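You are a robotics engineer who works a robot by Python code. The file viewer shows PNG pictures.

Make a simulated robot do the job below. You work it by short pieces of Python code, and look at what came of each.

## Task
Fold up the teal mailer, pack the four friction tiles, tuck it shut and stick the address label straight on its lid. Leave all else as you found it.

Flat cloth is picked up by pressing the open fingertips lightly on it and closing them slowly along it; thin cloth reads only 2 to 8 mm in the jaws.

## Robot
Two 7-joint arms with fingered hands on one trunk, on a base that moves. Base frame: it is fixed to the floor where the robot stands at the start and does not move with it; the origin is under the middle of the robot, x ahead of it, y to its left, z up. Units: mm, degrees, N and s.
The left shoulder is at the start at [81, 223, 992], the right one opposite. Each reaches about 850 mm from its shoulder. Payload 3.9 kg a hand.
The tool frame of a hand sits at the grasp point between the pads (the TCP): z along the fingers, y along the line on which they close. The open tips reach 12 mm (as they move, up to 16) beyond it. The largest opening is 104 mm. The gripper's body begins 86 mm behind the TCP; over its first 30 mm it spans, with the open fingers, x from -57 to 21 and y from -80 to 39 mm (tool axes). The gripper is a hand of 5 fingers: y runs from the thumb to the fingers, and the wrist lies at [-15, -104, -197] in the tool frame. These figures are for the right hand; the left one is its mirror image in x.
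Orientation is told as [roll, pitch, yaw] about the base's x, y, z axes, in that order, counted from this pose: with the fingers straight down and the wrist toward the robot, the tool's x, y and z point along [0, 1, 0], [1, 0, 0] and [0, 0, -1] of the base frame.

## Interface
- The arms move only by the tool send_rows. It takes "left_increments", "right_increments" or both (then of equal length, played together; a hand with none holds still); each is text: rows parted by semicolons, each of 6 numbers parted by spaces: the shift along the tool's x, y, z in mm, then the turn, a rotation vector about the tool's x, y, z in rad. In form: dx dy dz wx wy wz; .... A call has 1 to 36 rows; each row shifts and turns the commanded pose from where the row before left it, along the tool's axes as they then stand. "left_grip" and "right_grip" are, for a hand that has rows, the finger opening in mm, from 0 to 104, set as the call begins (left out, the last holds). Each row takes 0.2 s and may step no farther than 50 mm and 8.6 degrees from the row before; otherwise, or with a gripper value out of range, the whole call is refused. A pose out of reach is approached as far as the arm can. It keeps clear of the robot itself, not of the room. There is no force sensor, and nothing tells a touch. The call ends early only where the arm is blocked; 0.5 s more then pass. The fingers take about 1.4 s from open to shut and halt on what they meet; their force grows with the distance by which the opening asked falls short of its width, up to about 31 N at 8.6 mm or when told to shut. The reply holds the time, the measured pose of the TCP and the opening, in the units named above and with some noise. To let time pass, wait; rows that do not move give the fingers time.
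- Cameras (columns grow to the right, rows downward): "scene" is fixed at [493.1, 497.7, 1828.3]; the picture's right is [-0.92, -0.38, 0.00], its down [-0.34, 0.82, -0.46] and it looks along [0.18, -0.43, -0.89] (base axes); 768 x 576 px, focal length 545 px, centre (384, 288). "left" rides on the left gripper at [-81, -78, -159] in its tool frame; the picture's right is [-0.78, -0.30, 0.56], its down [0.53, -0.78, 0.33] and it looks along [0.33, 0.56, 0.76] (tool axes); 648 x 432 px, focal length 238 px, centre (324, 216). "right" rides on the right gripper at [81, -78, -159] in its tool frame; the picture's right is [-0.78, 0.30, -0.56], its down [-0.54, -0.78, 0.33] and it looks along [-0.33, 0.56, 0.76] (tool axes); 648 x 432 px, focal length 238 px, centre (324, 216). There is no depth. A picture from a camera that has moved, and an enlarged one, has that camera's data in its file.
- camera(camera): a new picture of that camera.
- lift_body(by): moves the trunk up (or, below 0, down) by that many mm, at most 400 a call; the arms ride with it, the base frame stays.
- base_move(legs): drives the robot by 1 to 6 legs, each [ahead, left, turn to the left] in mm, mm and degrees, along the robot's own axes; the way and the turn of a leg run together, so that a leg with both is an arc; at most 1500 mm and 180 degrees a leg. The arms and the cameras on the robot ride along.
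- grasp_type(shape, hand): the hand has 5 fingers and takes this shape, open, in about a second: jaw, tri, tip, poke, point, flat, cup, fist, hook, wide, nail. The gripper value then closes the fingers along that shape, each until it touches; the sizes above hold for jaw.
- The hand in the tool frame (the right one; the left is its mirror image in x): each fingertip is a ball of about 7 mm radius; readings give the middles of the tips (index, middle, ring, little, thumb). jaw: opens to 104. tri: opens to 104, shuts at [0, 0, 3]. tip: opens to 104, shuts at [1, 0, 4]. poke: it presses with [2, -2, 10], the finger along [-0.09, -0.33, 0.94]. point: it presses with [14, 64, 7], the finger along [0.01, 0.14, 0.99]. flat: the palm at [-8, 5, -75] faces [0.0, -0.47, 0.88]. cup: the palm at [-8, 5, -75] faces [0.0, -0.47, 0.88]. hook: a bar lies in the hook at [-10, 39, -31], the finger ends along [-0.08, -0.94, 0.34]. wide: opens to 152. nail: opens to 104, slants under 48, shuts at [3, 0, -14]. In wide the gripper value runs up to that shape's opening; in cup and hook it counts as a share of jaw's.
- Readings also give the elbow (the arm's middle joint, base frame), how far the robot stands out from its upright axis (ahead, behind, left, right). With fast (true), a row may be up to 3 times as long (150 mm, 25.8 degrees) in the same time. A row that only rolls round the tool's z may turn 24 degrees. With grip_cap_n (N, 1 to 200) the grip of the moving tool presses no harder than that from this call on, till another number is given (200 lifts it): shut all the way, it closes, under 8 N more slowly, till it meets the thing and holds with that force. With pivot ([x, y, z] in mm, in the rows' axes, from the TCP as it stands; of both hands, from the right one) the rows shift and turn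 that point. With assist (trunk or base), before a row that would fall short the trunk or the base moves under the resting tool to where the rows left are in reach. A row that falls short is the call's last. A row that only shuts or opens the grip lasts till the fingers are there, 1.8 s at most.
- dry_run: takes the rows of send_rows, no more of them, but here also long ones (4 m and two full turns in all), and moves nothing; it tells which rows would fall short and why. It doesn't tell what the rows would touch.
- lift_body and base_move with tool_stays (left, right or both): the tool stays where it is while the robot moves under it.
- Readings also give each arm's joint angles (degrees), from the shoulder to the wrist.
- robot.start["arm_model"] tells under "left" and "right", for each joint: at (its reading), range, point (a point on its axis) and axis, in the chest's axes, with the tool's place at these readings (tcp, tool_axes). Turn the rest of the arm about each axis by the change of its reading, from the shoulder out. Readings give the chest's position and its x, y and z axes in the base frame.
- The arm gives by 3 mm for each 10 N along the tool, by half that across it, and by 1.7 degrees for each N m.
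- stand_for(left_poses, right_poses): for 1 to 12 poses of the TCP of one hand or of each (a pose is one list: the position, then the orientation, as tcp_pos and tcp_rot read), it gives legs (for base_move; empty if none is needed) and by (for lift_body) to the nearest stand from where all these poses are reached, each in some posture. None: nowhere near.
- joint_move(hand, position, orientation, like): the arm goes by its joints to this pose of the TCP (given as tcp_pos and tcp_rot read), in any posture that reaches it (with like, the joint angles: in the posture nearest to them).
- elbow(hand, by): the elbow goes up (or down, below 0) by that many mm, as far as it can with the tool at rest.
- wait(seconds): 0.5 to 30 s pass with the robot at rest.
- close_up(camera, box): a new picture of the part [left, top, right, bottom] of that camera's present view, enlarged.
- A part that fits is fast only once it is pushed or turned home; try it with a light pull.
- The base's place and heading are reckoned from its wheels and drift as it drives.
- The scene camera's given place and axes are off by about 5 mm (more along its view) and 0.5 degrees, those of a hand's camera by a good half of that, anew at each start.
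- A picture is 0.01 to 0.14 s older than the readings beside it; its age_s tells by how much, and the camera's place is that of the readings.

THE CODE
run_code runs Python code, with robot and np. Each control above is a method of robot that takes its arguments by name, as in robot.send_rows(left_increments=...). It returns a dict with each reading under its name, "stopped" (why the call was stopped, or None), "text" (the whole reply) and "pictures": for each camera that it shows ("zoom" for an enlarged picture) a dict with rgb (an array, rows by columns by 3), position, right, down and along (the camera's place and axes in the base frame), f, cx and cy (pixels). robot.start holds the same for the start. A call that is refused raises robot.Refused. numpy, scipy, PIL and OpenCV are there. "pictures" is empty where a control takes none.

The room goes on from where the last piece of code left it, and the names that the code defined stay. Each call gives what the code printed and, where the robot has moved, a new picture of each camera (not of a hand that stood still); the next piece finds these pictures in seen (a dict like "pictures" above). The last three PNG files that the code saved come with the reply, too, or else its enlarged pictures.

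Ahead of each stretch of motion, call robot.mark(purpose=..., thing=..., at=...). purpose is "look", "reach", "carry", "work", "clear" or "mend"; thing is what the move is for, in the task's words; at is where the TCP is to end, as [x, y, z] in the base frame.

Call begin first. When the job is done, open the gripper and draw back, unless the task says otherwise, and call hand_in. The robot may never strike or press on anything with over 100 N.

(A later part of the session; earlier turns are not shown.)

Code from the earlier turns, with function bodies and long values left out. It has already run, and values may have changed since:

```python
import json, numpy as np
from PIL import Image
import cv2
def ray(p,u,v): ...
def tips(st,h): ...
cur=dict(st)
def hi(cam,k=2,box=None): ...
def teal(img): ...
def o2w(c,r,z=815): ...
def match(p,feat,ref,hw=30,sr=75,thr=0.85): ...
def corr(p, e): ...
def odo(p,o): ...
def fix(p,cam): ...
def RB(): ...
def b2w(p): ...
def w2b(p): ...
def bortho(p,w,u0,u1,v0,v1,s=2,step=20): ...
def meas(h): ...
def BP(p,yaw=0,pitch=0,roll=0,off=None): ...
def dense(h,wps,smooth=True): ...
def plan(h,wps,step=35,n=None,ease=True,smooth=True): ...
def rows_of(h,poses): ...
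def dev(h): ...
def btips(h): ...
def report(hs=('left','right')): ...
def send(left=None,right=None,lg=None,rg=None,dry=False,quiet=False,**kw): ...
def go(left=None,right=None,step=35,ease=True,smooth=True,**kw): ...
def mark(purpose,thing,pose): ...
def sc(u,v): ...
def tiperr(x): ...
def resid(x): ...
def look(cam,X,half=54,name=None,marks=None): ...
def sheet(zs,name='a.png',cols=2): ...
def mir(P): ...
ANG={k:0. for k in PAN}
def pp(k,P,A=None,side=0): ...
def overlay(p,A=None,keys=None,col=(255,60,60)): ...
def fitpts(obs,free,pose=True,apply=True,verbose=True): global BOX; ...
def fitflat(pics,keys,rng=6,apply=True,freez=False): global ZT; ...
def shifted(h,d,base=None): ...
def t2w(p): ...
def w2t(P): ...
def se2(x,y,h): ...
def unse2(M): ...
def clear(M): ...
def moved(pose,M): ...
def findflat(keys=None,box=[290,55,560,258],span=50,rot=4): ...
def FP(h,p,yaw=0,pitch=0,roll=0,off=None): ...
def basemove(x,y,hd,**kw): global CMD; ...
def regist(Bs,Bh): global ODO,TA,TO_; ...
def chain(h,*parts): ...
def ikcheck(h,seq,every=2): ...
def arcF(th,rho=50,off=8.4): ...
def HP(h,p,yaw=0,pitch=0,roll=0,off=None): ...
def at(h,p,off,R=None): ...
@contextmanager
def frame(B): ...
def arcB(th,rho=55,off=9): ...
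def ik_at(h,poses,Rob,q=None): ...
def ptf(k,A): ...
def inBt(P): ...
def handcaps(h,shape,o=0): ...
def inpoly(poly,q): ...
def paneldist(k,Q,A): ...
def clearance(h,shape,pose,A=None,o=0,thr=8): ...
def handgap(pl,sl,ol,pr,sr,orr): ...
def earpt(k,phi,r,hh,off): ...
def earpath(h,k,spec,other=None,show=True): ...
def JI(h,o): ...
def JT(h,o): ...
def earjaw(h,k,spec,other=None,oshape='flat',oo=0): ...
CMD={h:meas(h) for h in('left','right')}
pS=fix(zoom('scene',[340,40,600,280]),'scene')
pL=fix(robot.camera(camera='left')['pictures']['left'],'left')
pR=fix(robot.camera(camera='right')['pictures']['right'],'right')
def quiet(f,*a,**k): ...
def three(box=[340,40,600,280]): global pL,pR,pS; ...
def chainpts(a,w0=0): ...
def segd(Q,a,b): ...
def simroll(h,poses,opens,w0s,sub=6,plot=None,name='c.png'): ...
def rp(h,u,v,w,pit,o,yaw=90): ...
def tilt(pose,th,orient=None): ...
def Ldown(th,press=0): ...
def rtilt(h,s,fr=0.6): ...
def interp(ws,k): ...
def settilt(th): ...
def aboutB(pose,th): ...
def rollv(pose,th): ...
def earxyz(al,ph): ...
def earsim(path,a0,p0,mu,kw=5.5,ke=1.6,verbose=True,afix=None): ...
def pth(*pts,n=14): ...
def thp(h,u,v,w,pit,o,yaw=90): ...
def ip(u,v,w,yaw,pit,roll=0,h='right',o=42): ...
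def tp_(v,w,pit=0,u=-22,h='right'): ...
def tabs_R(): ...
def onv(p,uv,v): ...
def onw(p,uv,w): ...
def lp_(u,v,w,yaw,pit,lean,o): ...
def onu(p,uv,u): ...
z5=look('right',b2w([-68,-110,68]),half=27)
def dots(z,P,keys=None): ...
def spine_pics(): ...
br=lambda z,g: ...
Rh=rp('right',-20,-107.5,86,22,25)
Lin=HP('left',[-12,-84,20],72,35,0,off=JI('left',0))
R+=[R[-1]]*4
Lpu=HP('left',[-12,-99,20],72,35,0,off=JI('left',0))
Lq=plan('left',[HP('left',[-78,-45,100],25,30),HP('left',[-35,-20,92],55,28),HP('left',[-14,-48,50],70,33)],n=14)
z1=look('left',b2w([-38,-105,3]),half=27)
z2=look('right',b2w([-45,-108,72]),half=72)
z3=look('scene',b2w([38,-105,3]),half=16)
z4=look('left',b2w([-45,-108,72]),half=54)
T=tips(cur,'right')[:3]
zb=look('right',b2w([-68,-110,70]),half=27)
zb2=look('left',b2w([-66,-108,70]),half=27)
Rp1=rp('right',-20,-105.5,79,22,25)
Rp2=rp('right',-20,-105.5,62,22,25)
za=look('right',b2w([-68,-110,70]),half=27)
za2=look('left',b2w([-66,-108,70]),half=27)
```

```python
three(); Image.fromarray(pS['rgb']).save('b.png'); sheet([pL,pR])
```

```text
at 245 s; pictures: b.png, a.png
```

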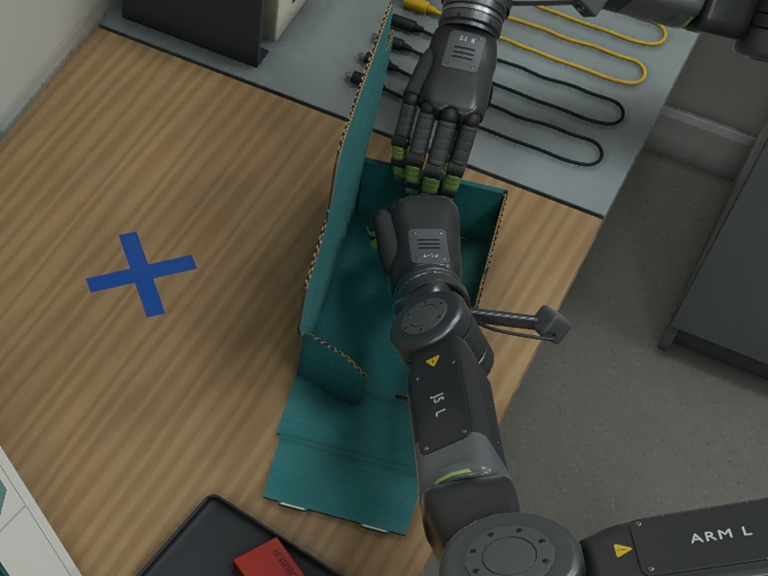

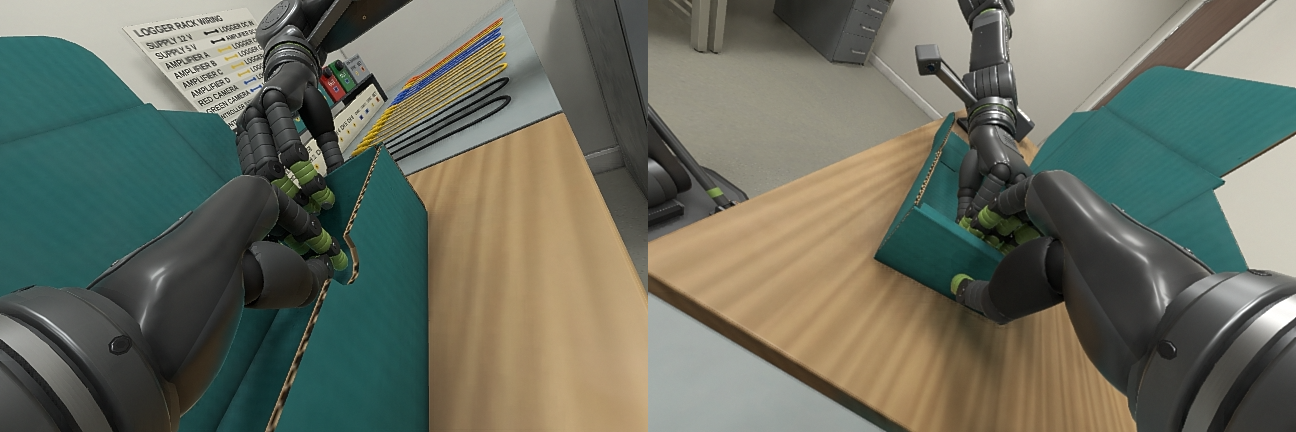

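```python
obs=[(pS,(263,497),'iL',(66,251.6),1),(pS,(406,534),'iL',(-66,251.6),1),(pS,(366,375),'eBL',(120.5,177),0),(pS,(506,192),'F',(-138.3,-110),0),
(pL,(427,211),'base',(-71.3,-113),-1),(pL,(381,146),'F',(-138.3,-110),0),(pR,(875-648,258),'base',(-71.3,-113),-1),(pR,(916-648,205),'F',(-138.3,-110),0),(pL,(348,236),'F',(-138.3,-11),0),(pL,(327,281),'F',(-138.3,11),0)]
fitpts(obs,['eBL']); report()
sheet([overlay(pL),overlay(pR)]); Image.fromarray(overlay(pS)).save('b.png')
Rpin=HP('right',[-16,-110,36],99,0)
sBL=[(74,90,52,78,24,50,35,14),(74,90,52,42,16,50,35,14),(95,90,50,38,8,50,32,14),(120,90,48,37,7,50,26,17),(143,90,47,37,7,50,18,21),(158,90,47,37,7,50,12,24)]
EB=earjaw('left','eBL',sBL,Rpin,'jaw',8)
ANG.update(eBL=82)
sFL=[(-5,89,52,80,30,50,26,6),(-5,89,52,38,24,50,26,6),(-3,89,50,35,10,50,24,6),(22,89,47,34,10,50,22,7),(47,89,45,34,9,50,18,6),(72,89,44,34,9,50,14,4),(97,89,44,34,8,50,10,3),(122,89,44,34,8,50,5,3),(142,89,44,34,7,50,2,3),(158,89,44,34,7,50,0,3)]
EF=earjaw('left','eFL',sFL,Rpin,'jaw',8)
ikcheck('left',EB+EF,1)
```

```text
{'eBL': np.float64(73.9)} box [ 604.1 -373.6    4.7] shift [ -2.6 -14.8  -0.1] res [-0.2, -0.3, 0.1, 0.8, -0.1, -0.1, 0.5, 1.2, 0.0, 1.1, -0.1, -1.4, 0.4, 0.3, 0.9, -0.4, -1.0, -0.9, 0.5, -1.4]
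left tcp [ -3.3 -60.2  18.1] dev [ 1.5 -0.2 -1.2] [-0.2  0.1  0. ] open 0.1 idx [ -8.3 -67.3  16.9] thb [ -0.7 -60.9  20.5] q [78, 33, -98, 94, 18, -4, 56] elb [426, 24, 1032]
right tcp [ -11.  -113.2   53.3] dev [-1.  -2.7 -5.1] [-0.1 -0.  -0. ] open 23.5 idx [-17.  -94.4  56.7] thb [ -11.7 -131.2   43.8] q [65, 28, -47, 64, 111, -86, -76] elb [336, -728, 981]
74 [ 28. 147.  79.] thumb [-20. 189.  65.] [] (206, 'idx', 'lit')
74 [ 26. 140.  43.] thumb [-23. 181.  29.] ['eBL:idx 6'] (197, 'idx', 'lit')
95 [ 21. 114.  39.] thumb [-30. 152.  25.] ['eBL:idx -2'] (171, 'idx', 'lit')
120 [26. 92. 38.] thumb [-27. 125.  20.] ['eBL:idx -2'] (150, 'idx', 'lit')
143 [37. 77. 38.] thumb [-19. 101.  16.] ['base:thb 5', 'F:thb2 5', 'eFL:thb2 6', 'eBL:idx -2'] (135, 'idx', 'lit')
158 [47. 69. 38.] thumb [-10.  87.  13.] ['base:thb 2', 'F:thb2 4', 'eFL:thb2 8', 'eBL:idx -2', 'table:thb 5'] (127, 'idx2', 'lit')
-5 [-107.  159.   81.] thumb [-163.  193.   75.] [] (237, 'idx', 'palm')
-5 [-100.  160.   39.] thumb [-156.  193.   33.] ['eFL:mid 5'] (233, 'idx', 'idx')
-3 [-85. 159.  36.] thumb [-141.  191.   30.] ['eFL:mid -8'] (229, 'idx', 'idx')
22 [-64. 157.  36.] thumb [-121.  187.   29.] ['eFL:idx -2'] (223, 'idx', 'idx')
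47 [-45. 147.  36.] thumb [-105.  173.   30.] ['eFL:idx -4'] (210, 'idx', 'mid')
72 [-33. 132.  36.] thumb [-94. 154.  33.] ['eFL:idx -4'] (193, 'idx', 'ring')
97 [-27. 113.  36.] thumb [-90. 130.  34.] ['eFL:idx -4'] (173, 'idx', 'ring')
122 [-30.  93.  36.] thumb [-95. 105.  34.] ['eFL:idx -2'] (154, 'palm', 'palm')
142 [-39.  80.  36.] thumb [-104.   88.   34.] ['eFL:idx -2'] (142, 'palm', 'palm')
158 [-49.  72.  36.] thumb [-114.   78.   33.] ['eFL:idx -2'] (137, 'idx', 'idx')
0 [87, 63, -91, 122, 44, -46, 52] 0 0 [331, 150, 1093]
1 [75, 61, -84, 121, 37, -47, 53] 0 0 [332, 144, 1058]
2 [70, 55, -79, 122, 32, -55, 57] 0 0 [349, 123, 1033]
3 [64, 49, -75, 122, 22, -64, 65] 0 0 [362, 97, 1003]
4 [60, 41, -73, 120, 10, -74, 71] 0 0 [372, 65, 972]
5 [56, 36, -70, 118, 2, -80, 73] 0 0 [374, 38, 948]
6 [79, 63, -79, 144, 47, -76, 68] 11 3 [327, 151, 1075]
7 [73, 64, -85, 144, 33, -72, 71] 3 1 [318, 154, 1057]
8 [69, 62, -81, 142, 32, -74, 71] 0 0 [320, 149, 1045]
9 [67, 60, -78, 139, 31, -75, 71] 0 0 [325, 143, 1036]
10 [68, 55, -77, 135, 32, -79, 73] 0 0 [346, 124, 1029]
11 [72, 50, -79, 131, 35, -84, 76] 0 0 [371, 100, 1031]
12 [77, 44, -83, 127, 36, -88, 83] 0 0 [396, 72, 1039]
13 [82, 38, -89, 125, 37, -92, 92] 0 0 [419, 42, 1054]
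14 [86, 33, -94, 125, 40, -94, 100] 0 0 [434, 18, 1072]
15 [90, 30, -98, 125, 42, -95, 107] 0 0 [443, 1, 1088]
at 245 s; pictures: a.png, b.png
```

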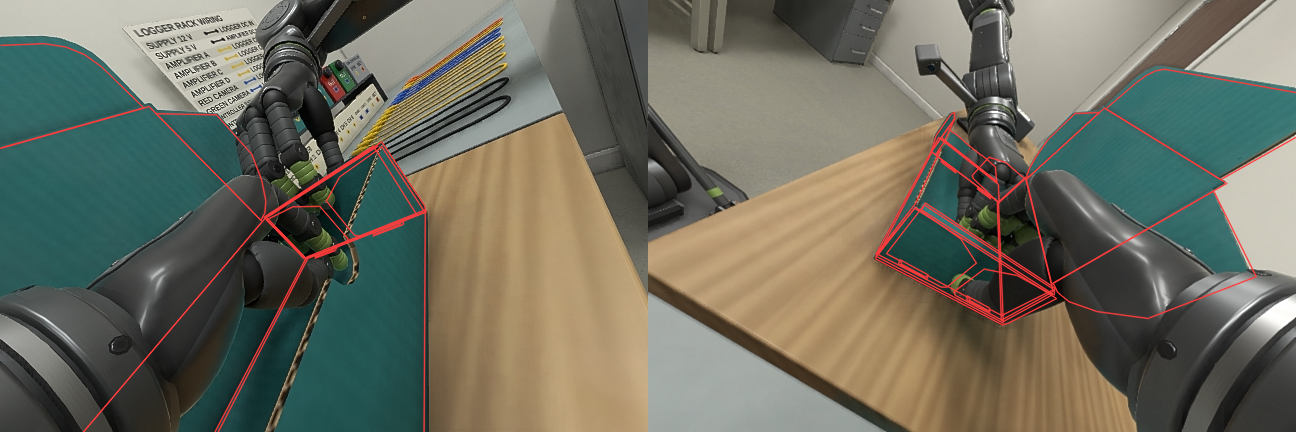

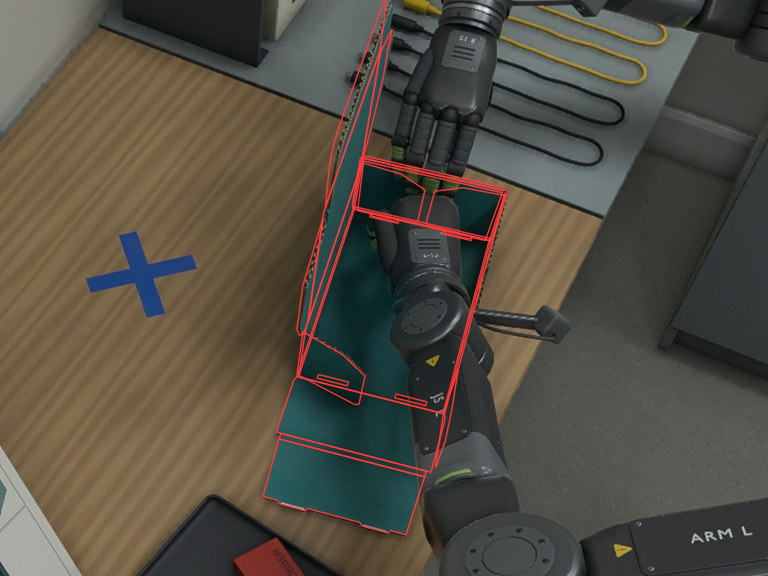

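```python
ANG.update(eBL=74)
sBL=[(74,90,52,80,24,50,38,12),(74,90,52,44,16,50,35,12),(95,90,50,42,8,50,32,13),(120,90,48,42,7,50,26,15),(143,90,47,42,7,50,18,19),(158,90,47,42,7,50,12,21)]
EB=earjaw('left','eBL',sBL,Rpin,'jaw',8)
Lq=plan('left',[HP('left',[-6,-35,75],66,28),HP('left',[-5,70,105],52,18),EB[0],EB[1]],n=18)
R=plan('right',[Rpin],n=5); R+=[Rpin]*10+plan_dummy if False else []
R=plan('right',[Rpin],n=5)+[Rpin]*10+[shifted('right',[0,0,-d],Rpin) for d in(3,6,8)]
for i,(p,q) in enumerate(zip(Lq,R)): print(w2b(p[0]).round(),clearance('left','jaw',p,o=min(50,14*(i+1)),thr=8),handgap(p,'jaw',min(50,14*(i+1)),q,'jaw',20)[0])
r=robot.dry_run(left_increments=rows_of('left',Lq)[0],right_increments=rows_of('right',R)[0]); print(r['text'][:120])
```

```text
74 [ 28. 147.  81.] thumb [-19. 191.  69.] [] (206, 'idx', 'lit')
74 [ 26. 140.  45.] thumb [-23. 181.  33.] ['eBL:idx 6'] (196, 'idx', 'lit')
95 [ 21. 114.  43.] thumb [-30. 152.  30.] ['eBL:idx -2'] (170, 'idx', 'lit')
120 [26. 92. 43.] thumb [-28. 125.  28.] ['eBL:idx -2'] (149, 'idx', 'lit')
143 [37. 77. 43.] thumb [-19. 101.  23.] ['eBL:idx -2'] (134, 'idx', 'lit')
158 [47. 69. 43.] thumb [-11.  88.  21.] ['eBL:idx -2'] (127, 'idx2', 'lit')
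[ -5. -56.  35.] [] 8
[ -6. -51.  50.] [] 2
[ -6. -44.  64.] [] -3
[ -6. -36.  74.] [] 2
[ -6. -24.  82.] [] 11
[-7. -8. 89.] [] 27
[-7. 12. 96.] [] 46
[ -7.  34. 101.] [] 68
[ -6.  56. 104.] [] 89
[ -4.  77. 105.] [] 109
[ -2. 102. 103.] [] 133
[  1. 127.  99.] [] 157
[  3. 148.  94.] [] 179
[  5. 164.  88.] [] 194
[  6. 171.  81.] [] 202
[  6. 172.  73.] [] 203
[  5. 169.  59.] [] 200
[  3. 163.  43.] ['eBL:idx 6'] 193
every row is in reach
left fingertips at the last pose, as now bent (base frame): [[592.0, -218.0, 861.0], [602.0, -204.
at 245 s; pictures: scene
```

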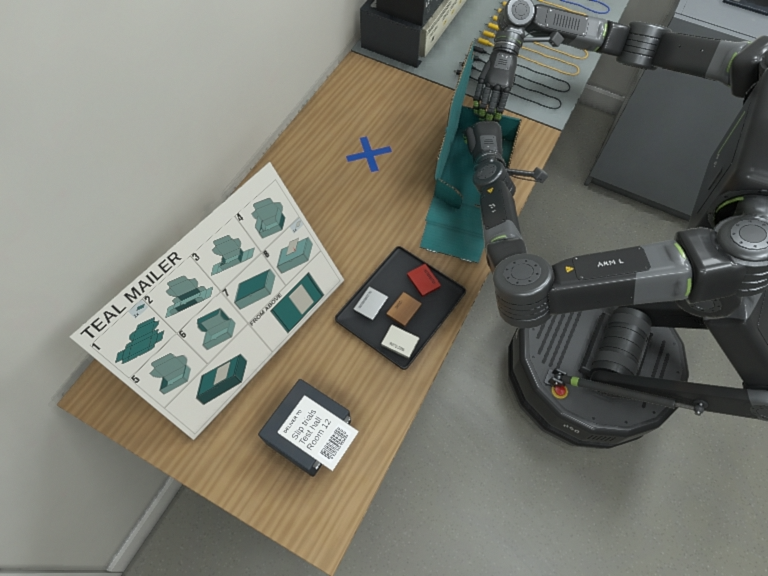

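```python
sBL=[(74,90,52,80,24,0,38,18),(74,90,52,44,17,0,35,18),(95,90,50,42,8,0,32,20),(120,90,48,42,7,0,26,24),(143,90,47,42,7,0,18,28),(158,90,47,42,7,0,12,30)]
EB=earjaw('left','eBL',sBL,Rpin,'jaw',8)
Lq=plan('left',[HP('left',[-6,-22,66],66,30),HP('left',[0,75,102],52,22),EB[0],EB[1]],n=18)
for i,(p,q) in enumerate(zip(Lq,R)): print(w2b(p[0]).round(),clearance('left','jaw',p,o=0,thr=8),handgap(p,'jaw',0,q,'jaw',20)[0],end='; ')
ikcheck('left',EB,1)
mark('reach','teal mailer, left back ear',EB[1])
send(Lq,R,rg=0); print(cur['right_fingertips'])
three()
```

```text
74 [ 28. 147.  81.] thumb [ 20. 161.  78.] [] (201, 'idx', 'lit')
74 [ 26. 141.  45.] thumb [ 18. 154.  42.] ['eBL:idx 6'] (192, 'idx', 'lit')
95 [ 21. 114.  43.] thumb [ 12. 126.  39.] ['eBL:idx -4'] (166, 'idx', 'lit')
120 [26. 92. 43.] thumb [ 16. 104.  38.] ['eBL:idx -5'] (146, 'idx', 'lit')
143 [37. 77. 43.] thumb [26. 87. 37.] ['eBL:idx -4'] (132, 'idx', 'lit')
158 [47. 69. 43.] thumb [35. 78. 37.] ['eBL:idx -3'] (124, 'cam', 'palm')
[ -5. -53.  31.] [] 15; [ -6. -45.  43.] [] 16; [ -6. -36.  54.] [] 20; [ -6. -26.  63.] [] 28; [ -6. -14.  71.] [] 38; [-5.  1. 80.] [] 52; [-4. 18. 88.] [] 70; [-3. 37. 95.] [] 88; [ -1.  56. 100.] [] 106; [ -0.  75. 102.] [] 124; [  4.  95. 101.] [] 143; [ 10. 117.  98.] [] 163; [ 17. 137.  94.] ['dL:lit 6'] 181; [ 23. 151.  90.] [] 194; [ 25. 157.  84.] [] 199; [ 25. 157.  76.] [] 198; [ 25. 155.  63.] [] 195; [ 23. 150.  47.] ['eBL:idx 6'] 189; 0 [88, 61, -92, 118, 43, -40, 50] 0 0 [338, 145, 1093]
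1 [75, 59, -84, 118, 33, -44, 55] 0 0 [340, 137, 1054]
2 [68, 54, -78, 120, 25, -52, 60] 0 0 [351, 118, 1025]
3 [62, 47, -73, 120, 13, -60, 66] 0 0 [360, 93, 992]
4 [57, 40, -69, 118, 2, -70, 71] 0 0 [367, 60, 958]
5 [53, 34, -66, 115, -5, -76, 71] 0 0 [368, 32, 934]
left tcp [ 21.7 152.2  47. ] dev [-1.3  2.1 -0. ] [-0.3  0.2 -0.2] open 0.1 idx [ 17.4 145.9  44.4] thb [ 23.2 150.4  48.8] q [98, 57, -112, 118, 27, -37, 72] elb [356, 128, 1119]
right tcp [ -16.3 -111.7   35.5] dev [-0.3 -1.7  7.5] [ 0.1 -0.4  0.4] open 3.4 idx [ -24.1 -104.3   32.4] thb [ -15.8 -122.    32.6] q [72, 25, -57, 66, 97, -90, -73] elb [363, -704, 1008]
[[6.5, 8.6, 3.1], [-11.4, 6.4, 3.2], [-26.8, 4.2, 0.4], [-42.5, 5.8, -13.0], [1.2, -10.2, 2.9]]
at 250 s; pictures: scene, right, left, a.png, b.png
```

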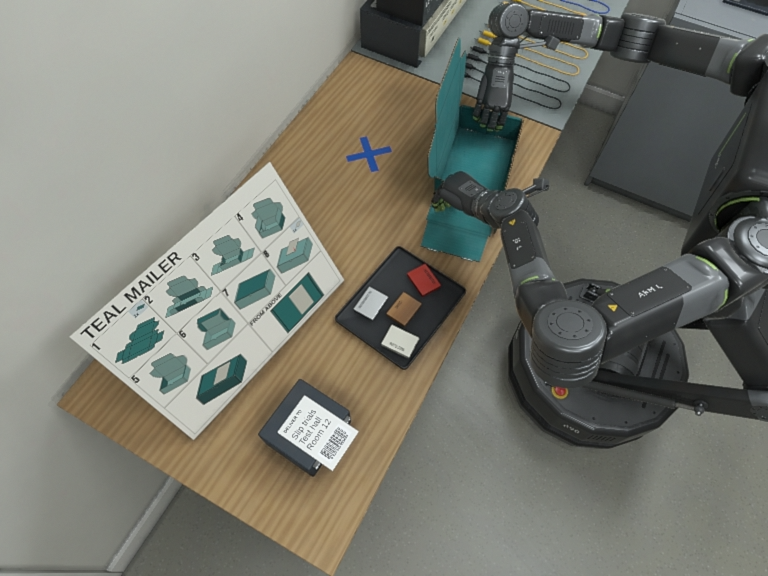

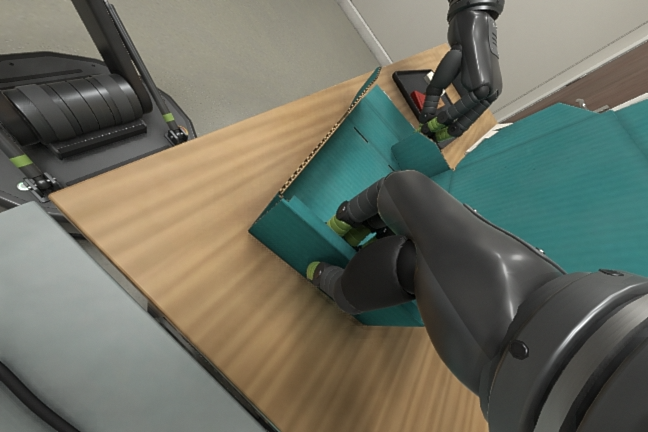

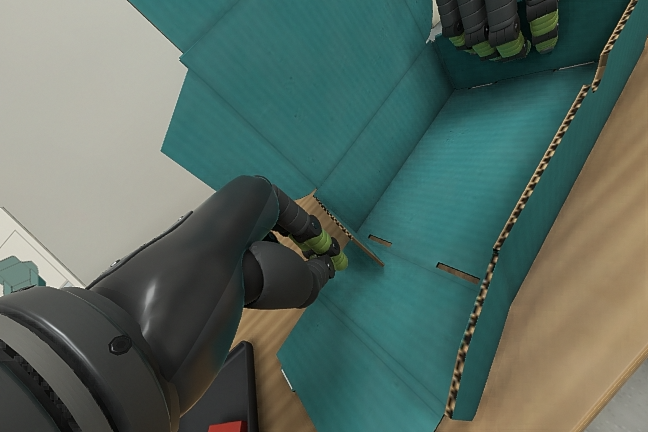

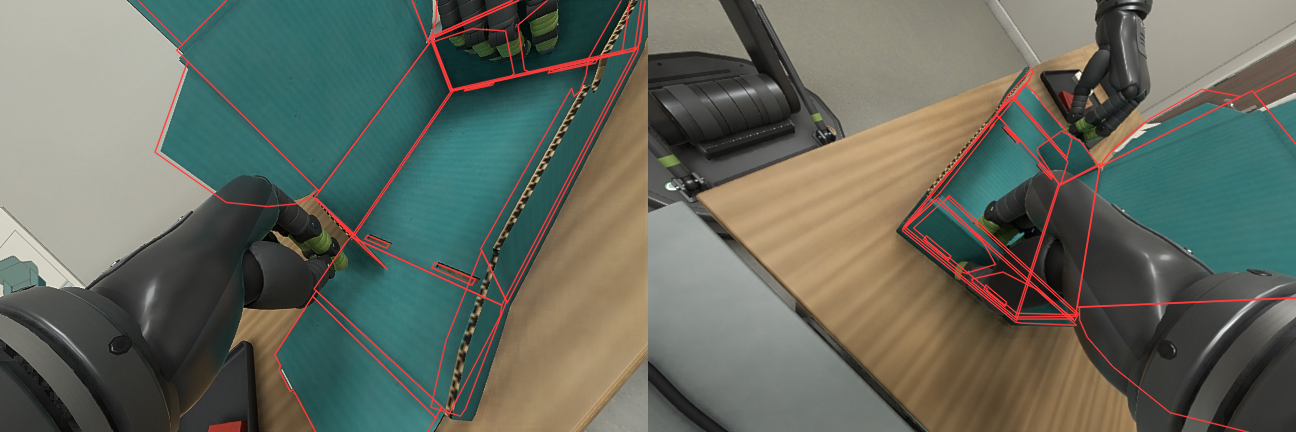

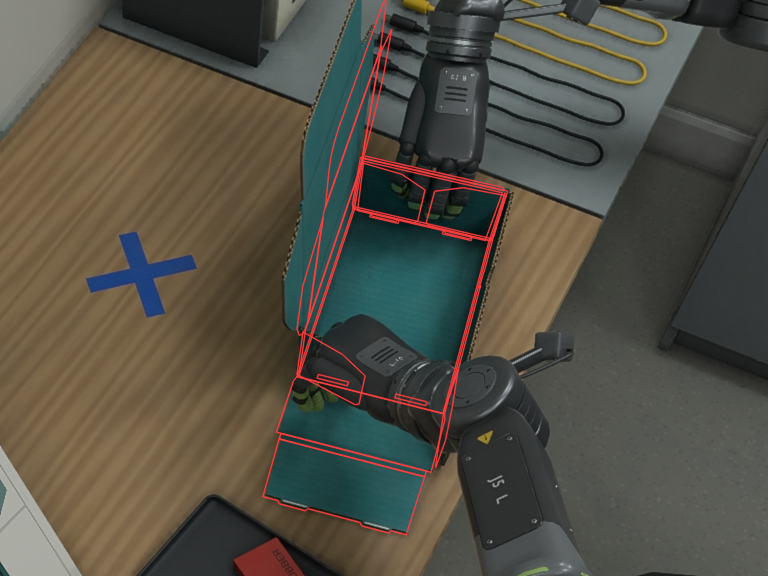

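```python
ANG.update(F=83,B=84.5)
z1=look('left',b2w([-38,-105,3]),half=27); z2=look('left',b2w([38,-105,3]),half=27); z3=look('right',b2w([-68,-110,68]),half=27); z4=look('scene',b2w([38,-105,3]),half=16)
sheet([br(z1,2),br(z2,2.2),z3,br(z4,2.2)],cols=2)
print((ray(z1,324,216)[1]@RB()).round(2),np.linalg.norm(z1['position']-b2w([-38,-105,3])))
```

```text
[ 0.25 -0.81 -0.53] 323.2043887886539
at 250 s; pictures: a.png
```

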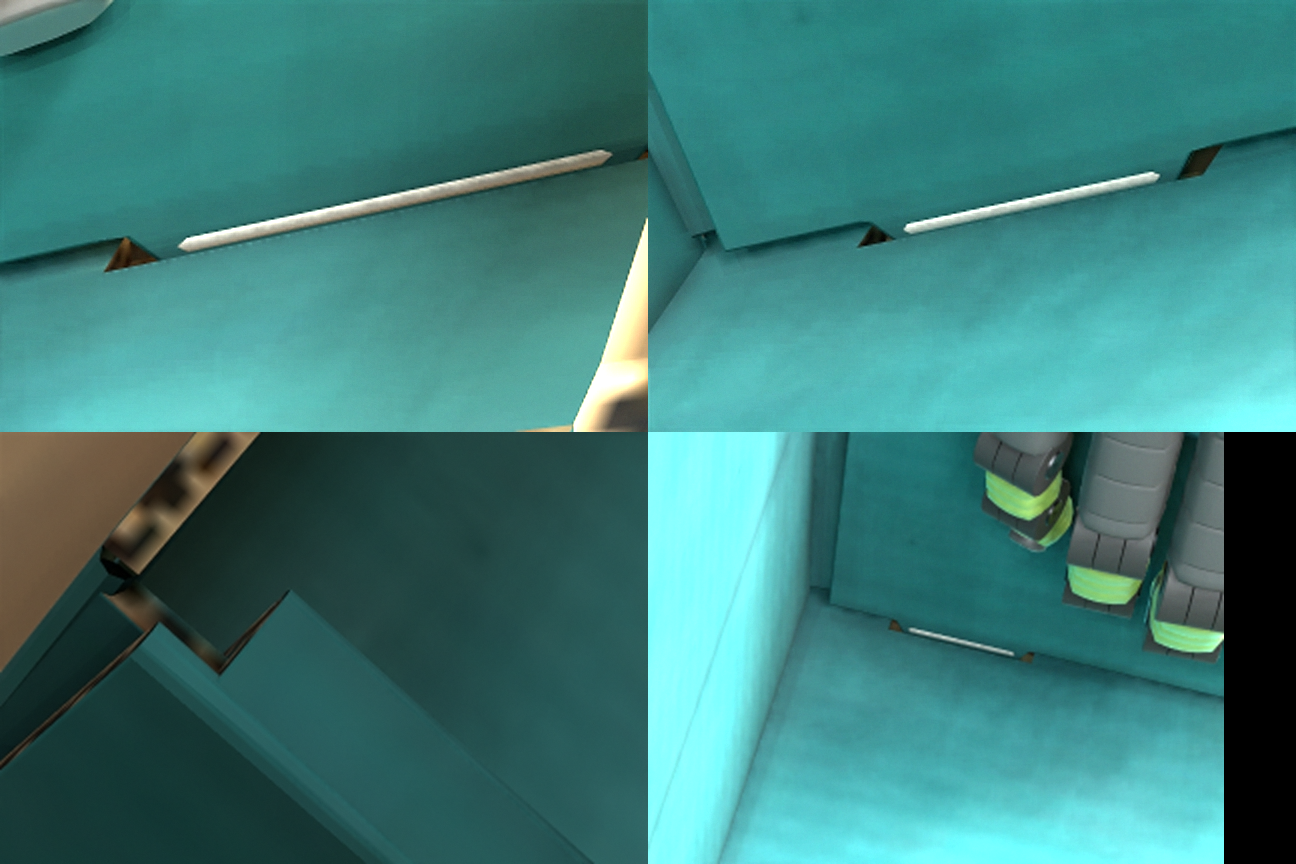

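```python
for u in(-68.5,-69.5,-70.5): 
    a,b=onu(z3,(220,243),u),onu(z3,(290,159),u); print(a.round(1),b.round(1),np.degrees(np.arctan2(b[2]-a[2],b[1]-a[1])).round())
r1,r2=onw(z2,(858-648,247),2.8),onw(z2,(1200-648,175),2.8); print(r1.round(1),r2.round(1)); vr=(r1[1]+r2[1])/2
for a in(0.5,1.0,1.4): print(a,[ (nm,(onv(z2,uv,vr-a)[2]-2.8).round(1)) for nm,uv in(('bead',(1031-648,203)),('edge',(870-648,223)),('edge2',(1192-648,151)),('corner',(725-648,249)))])
print((ray(z2,324,216)[1]@RB()).round(2))
```

```text
[-68.5 -96.9  40.9] [-68.5 -89.5  42.8] 14.0
[ -69.5 -102.5   48.8] [-69.5 -95.5  50.6] 14.0
[ -70.5 -108.1   56.8] [ -70.5 -101.5   58.5] 14.0
[  49.6 -105.8    2.8] [  19.9 -105.5    2.8]
0.5 [('bead', np.float64(0.4)), ('edge', np.float64(2.0)), ('edge2', np.float64(2.1)), ('corner', np.float64(2.7))]
1.0 [('bead', np.float64(0.1)), ('edge', np.float64(1.7)), ('edge2', np.float64(1.8)), ('corner', np.float64(2.3))]
1.4 [('bead', np.float64(-0.2)), ('edge', np.float64(1.4)), ('edge2', np.float64(1.5)), ('corner', np.float64(2.1))]
[ 0.45 -0.75 -0.49]
at 250 s; pictures: none, as the robot has not moved
```

```python
def tiltof(z,p1,p2):
    o,d1=ray(z,*p1); _,d2=ray(z,*p2); n=np.cross(d1,d2)@RB(); n/=np.linalg.norm(n)
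    return np.degrees(np.arctan(-n[1]/n[2])).round(1),'sens',np.hypot(n[1],n[2]).round(2)
print('before',tiltof(zb,(290,254),(330,183)),'after',tiltof(za,(180,349),(222,271)),'now',tiltof(z3,(220,243),(290,159)),'first',tiltof(z5,(304,224),(366,118)))
up=lambda z,x,y: cv2.resize(br(z,1.8)[y-70:y+70,x-90:x+90],None,fx=3,fy=3,interpolation=cv2.INTER_CUBIC)
sheet([up(zb,300,220),up(za,195,310),up(zb2,400,190),up(za2,500,72)],cols=2)
```

```text
before (np.float64(23.7), 'sens', np.float64(0.16)) after (np.float64(19.6), 'sens', np.float64(0.17)) now (np.float64(14.4), 'sens', np.float64(0.11)) first (np.float64(0.9), 'sens', np.float64(0.25))
at 250 s; pictures: a.png
```

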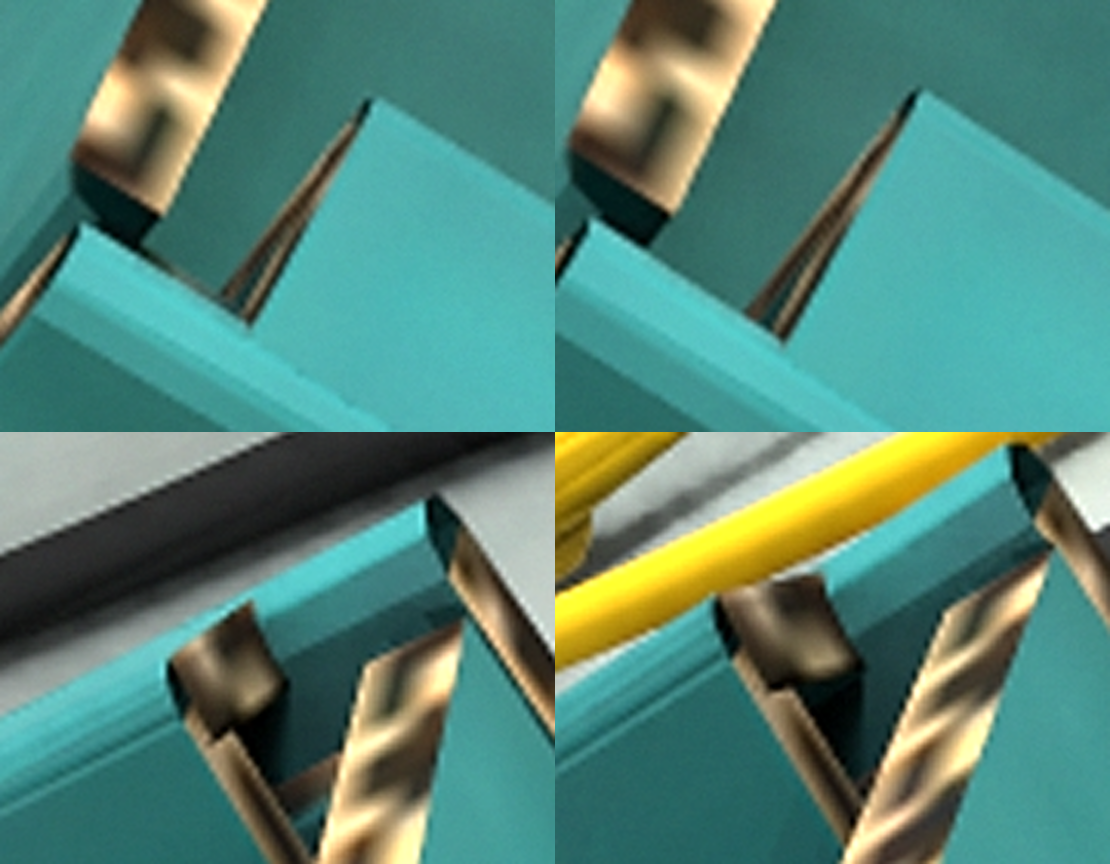

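```python
sBL=[(95,85,50,42,8,0,32,20),(120,85,48,42,7,0,26,24),(143,84.5,47,42,7,0,18,27),(159,84,47,42,7,0,12,28)]
EB=earjaw('left','eBL',sBL,meas('right'),'jaw',8)
mark('work','teal mailer, left back ear',EB[-1])
send(interp([CMD['left']]+EB,[3,2,2,2]),None)
ANG.update(eBL=159); three()
```

```text
95 [ 25. 114.  48.] thumb [ 16. 126.  43.] ['eBL:idx -4'] (167, 'idx', 'lit')
120 [30. 92. 47.] thumb [ 20. 104.  42.] ['eBL:idx -4'] (148, 'idx', 'lit')
143 [42. 77. 46.] thumb [30. 87. 41.] ['eBL:idx -3'] (134, 'idx', 'lit')
159 [52. 69. 46.] thumb [40. 77. 39.] ['eBL:idx -2'] (122, 'cam', 'palm')
left tcp [45.1 77.  44.8] dev [-0.7  0.8 -1.1] [-0.2 -0.2  0. ] open 0.1 idx [44.2 69.4 42.2] thb [46.9 76.  47. ] q [85, 36, -103, 114, 8, -74, 98] elb [427, 36, 1070]
at 253 s; pictures: scene, left, a.png, b.png
```

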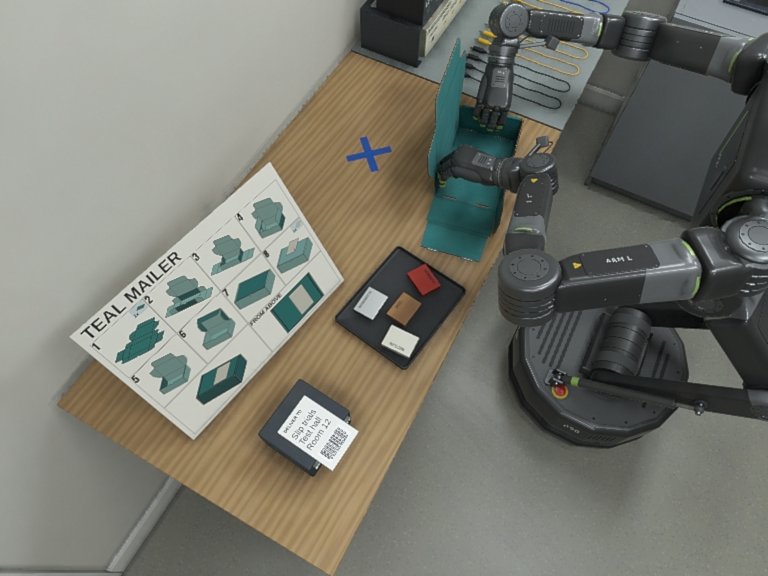

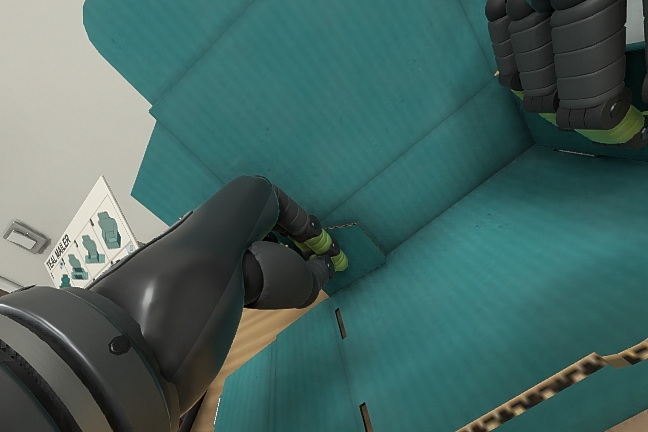

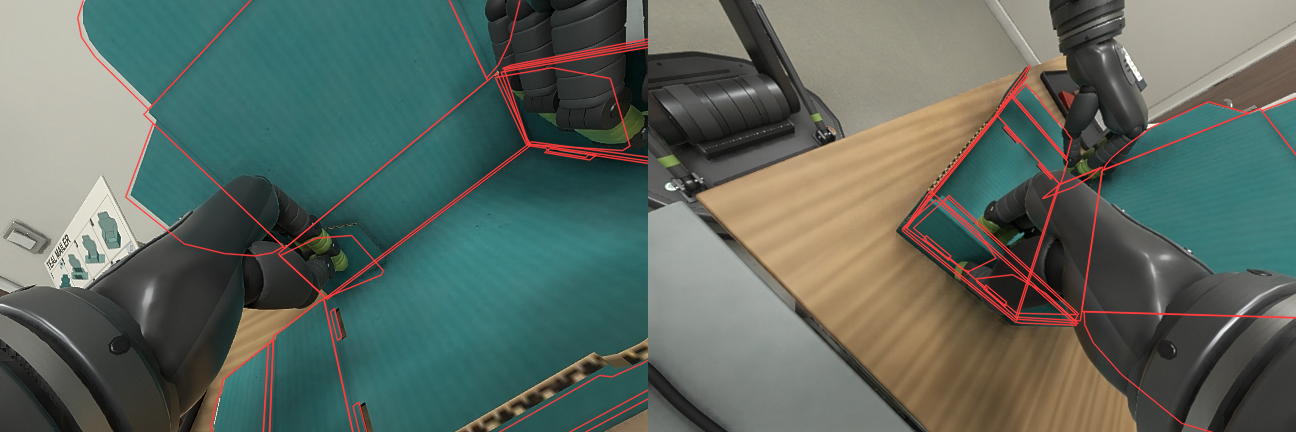

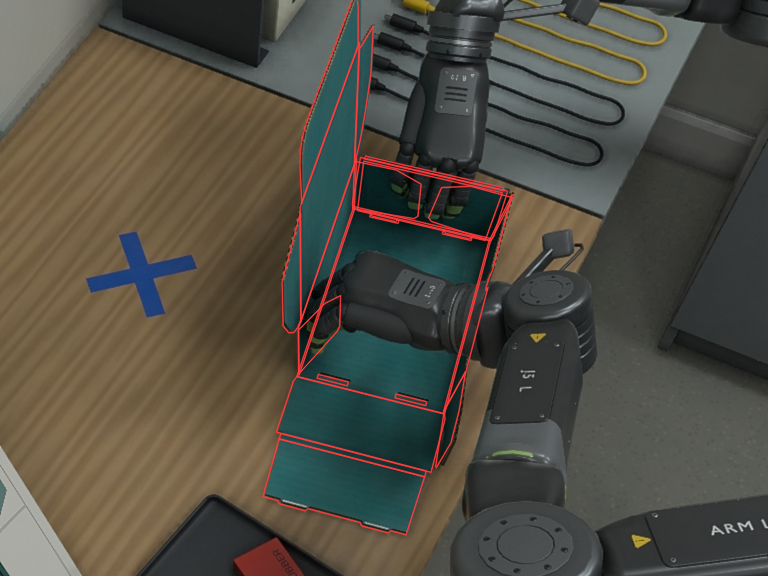

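```python
ANG.update(eBL=85,F=83,B=84.5)
sFL=[(-5,83,54,82,22,44,32,-8),(-5,83,54,42,22,44,32,-8),(-3,84,52,40,10,44,30,-6),(22,85,48,38,10,44,26,-2),(47,85,45,36,9,44,20,2),(72,85,44,35,9,44,15,3),(97,84,44,34,8,44,10,3),(122,83,44,34,8,44,5,3),(142,83,44,34,7,44,2,3),(160,83,44,34,7,44,0,3)]
EF=earjaw('left','eFL',sFL,meas('right'),'jaw',8)
Lq=plan('left',[HP('left',[26,88,72],14,22),HP('left',[-20,125,98],22,8),EF[0],EF[1]],n=16)
for i,p in enumerate(Lq): print(w2b(p[0]).round(),clearance('left','jaw',p,o=min(44,14*(i+1)),thr=8),end='; ')
r=robot.dry_run(left_increments=rows_of('left',Lq+interp([EF[1]]+EF[2:],[1,2,2,2,2,2,2,2]))[0]); print(r['text'][:300])
if 'every row is in reach' in r['text']:
    mark('reach','teal mailer, left front ear',EF[1]); send(Lq,None,lg=44); print(cur['left_fingertips']); three()
```

```text
-5 [-108.  162.   80.] thumb [-154.  198.   89.] [] (234, 'idx', 'palm')
-5 [-103.  162.   40.] thumb [-149.  198.   49.] ['eFL:mid -2'] (230, 'idx', 'idx')
-3 [-88. 161.  40.] thumb [-136.  196.   47.] ['eFL:mid -8'] (227, 'idx', 'idx')
22 [-66. 158.  40.] thumb [-116.  189.   43.] ['eFL:idx -7'] (222, 'idx', 'idx')
47 [-48. 147.  40.] thumb [-101.  173.   39.] ['eFL:idx -6'] (210, 'idx', 'mid')
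72 [-35. 132.  40.] thumb [-91. 153.  38.] ['eFL:idx -5'] (194, 'idx', 'ring')
97 [-30. 113.  40.] thumb [-87. 129.  38.] ['eFL:idx -3'] (174, 'idx', 'ring')
122 [-34.  93.  40.] thumb [-92. 105.  38.] ['F:thb 7', 'eFL:idx -1'] (155, 'palm', 'palm')
142 [-43.  80.  39.] thumb [-102.   88.   37.] ['eFL:idx -2'] (143, 'palm', 'palm')
160 [-54.  71.  38.] thumb [-113.   77.   36.] ['eFL:idx -2'] (138, 'idx', 'idx')
[38. 81. 58.] ['eBL:ring -1']; [30. 86. 69.] ['eBL:ring 3']; [21. 92. 76.] []; [12. 99. 84.] []; [  2. 107.  91.] []; [ -9. 117.  96.] []; [-22. 126.  98.] []; [-41. 138.  98.] []; [-65. 150.  97.] []; [-89. 162.  95.] []; [-109.  172.   93.] []; [-122.  179.   91.] []; [-128.  182.   88.] []; [-128.  182.   81.] []; [-127.  182.   66.] ['eFL:mid 7']; [-124.  182.   48.] ['eFL:mid -2']; every row is in reach
left fingertips at the last pose, as now bent (base frame): [[516.0, -310.0, 858.0], [518.0, -295.0, 858.0], [516.0, -276.0, 860.0], [516.0, -260.0, 873.0], [518.0, -303.0, 862.0]]
left tcp [-122.9  182.8   53.9] dev [0.7 0.9 6.1] [-0.6 -1.3 -0. ] open 42.3 idx [-102.2  162.8   46.7] thb [-149.   199.1   54.4] q [100, 60, -102, 137, 58, -67, 62] elb [346, 142, 1123]
[[-6.0, 28.8, 3.9], [10.2, 23.2, 2.0], [27.0, 29.4, -0.1], [42.9, 30.8, -11.6], [0.0, -30.6, 3.0]]
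at 256 s; pictures: scene, left, a.png, b.png
```

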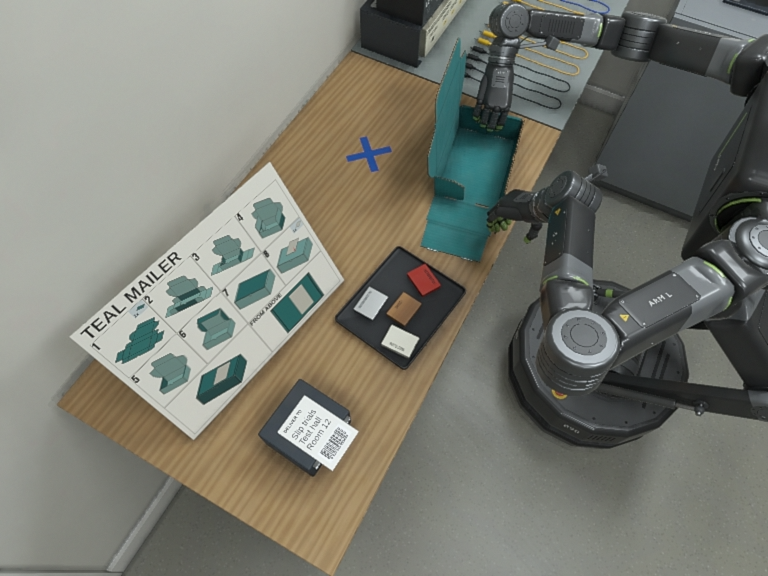

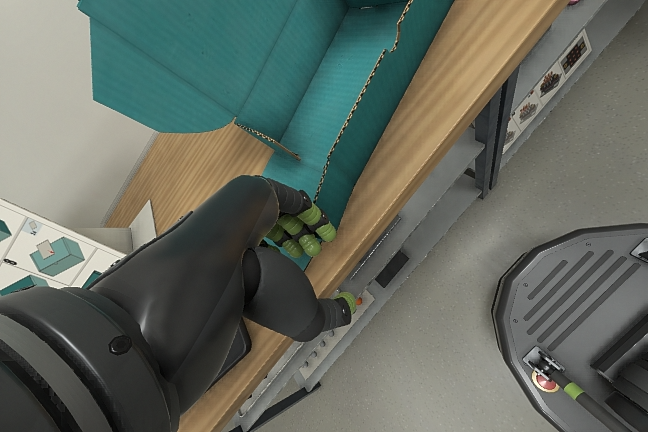

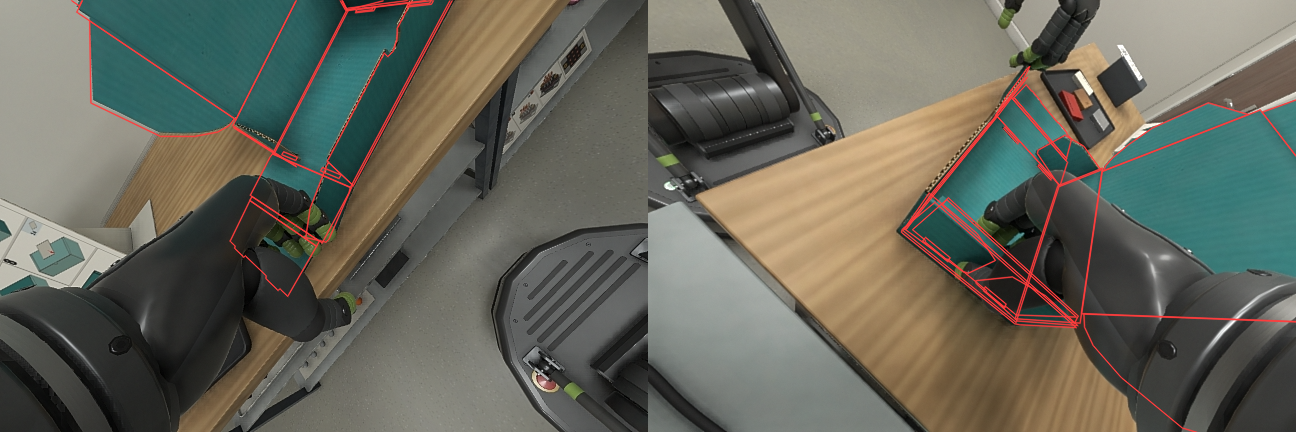

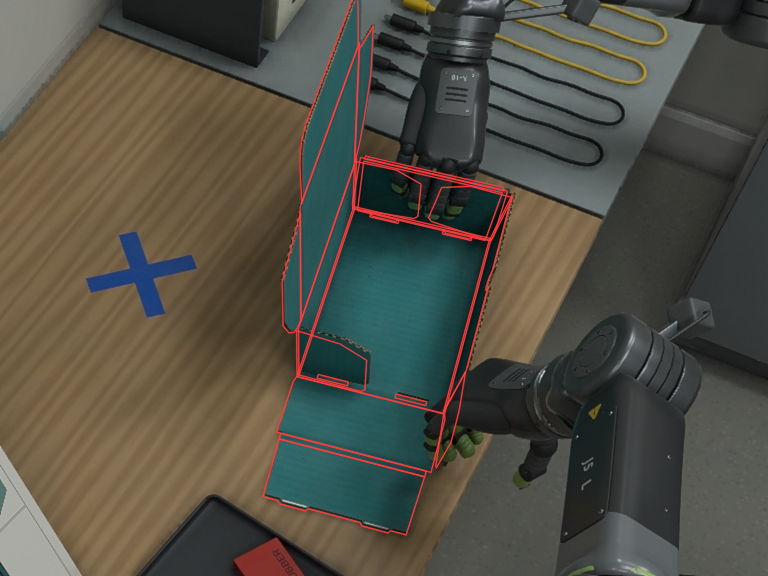

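```python
ANG.update(eBL=88)
sFL=[(-5,83,48,45,27,44,26,-4),(-4,83,45,40,16,44,22,1),(20,85,44,38,11,44,20,3),(47,85,44,36,10,44,18,4),(72,85,44,35,9,44,15,4),(97,84,44,34,8,44,10,3),(122,83,44,34,8,44,5,3),(142,83,44,34,7,44,2,3),(158,83,44,34,7,44,0,3)]
EF=earjaw('left','eFL',sFL,meas('right'),'jaw',8)
Lq=interp([CMD['left']]+EF,[1,2,2,2,2,2,2,2,2])
r=robot.dry_run(left_increments=rows_of('left',Lq)[0]); print(r['text'][:300])
if 'every row is in reach' in r['text']:
    mark('work','teal mailer, left front ear',EF[-1]); send(Lq,None); print(cur['left_fingertips']); ANG.update(eFL=158); three()
```

```text
-5 [-108.  155.   42.] thumb [-158.  187.   47.] ['eFL:ring 3'] (228, 'idx', 'idx')
-4 [-95. 154.  39.] thumb [-148.  181.   39.] ['eFL:mid -6'] (225, 'idx', 'idx')
20 [-70. 155.  40.] thumb [-123.  181.   38.] ['eFL:idx -5'] (222, 'idx', 'idx')
47 [-49. 147.  39.] thumb [-103.  171.   36.] ['eFL:idx -5'] (211, 'idx', 'mid')
72 [-35. 132.  40.] thumb [-91. 153.  37.] ['eFL:idx -4'] (194, 'idx', 'ring')
97 [-30. 113.  40.] thumb [-87. 129.  38.] ['eFL:idx -3'] (174, 'idx', 'ring')
122 [-34.  93.  40.] thumb [-92. 105.  38.] ['F:thb 7', 'eFL:idx -1'] (155, 'palm', 'palm')
142 [-43.  80.  39.] thumb [-102.   88.   37.] ['eFL:idx -2'] (143, 'palm', 'palm')
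158 [-53.  72.  38.] thumb [-112.   78.   36.] ['eFL:idx -2'] (138, 'palm', 'palm')
every row is in reach
left fingertips at the last pose, as now bent (base frame): [[546.0, -306.0, 859.0], [539.0, -289.0, 860.0], [544.0, -273.0, 863.0], [543.0, -257.0, 875.0], [487.0, -305.0, 857.0]]
left tcp [-81.1  77.7  39.4] dev [ 0.7 -0.1 -1. ] [-0.2 -0.1  0.2] open 44.0 idx [-50.9  71.   37. ] thb [-111.5   77.6   34.7] q [91, 30, -99, 125, 42, -95, 107] elb [443, 2, 1092]
[[-6.8, 30.0, 4.1], [10.6, 28.9, 3.3], [27.0, 29.4, -0.1], [42.9, 30.8, -11.6], [0.0, -30.6, 3.0]]
at 260 s; pictures: scene, left, a.png, b.png
```

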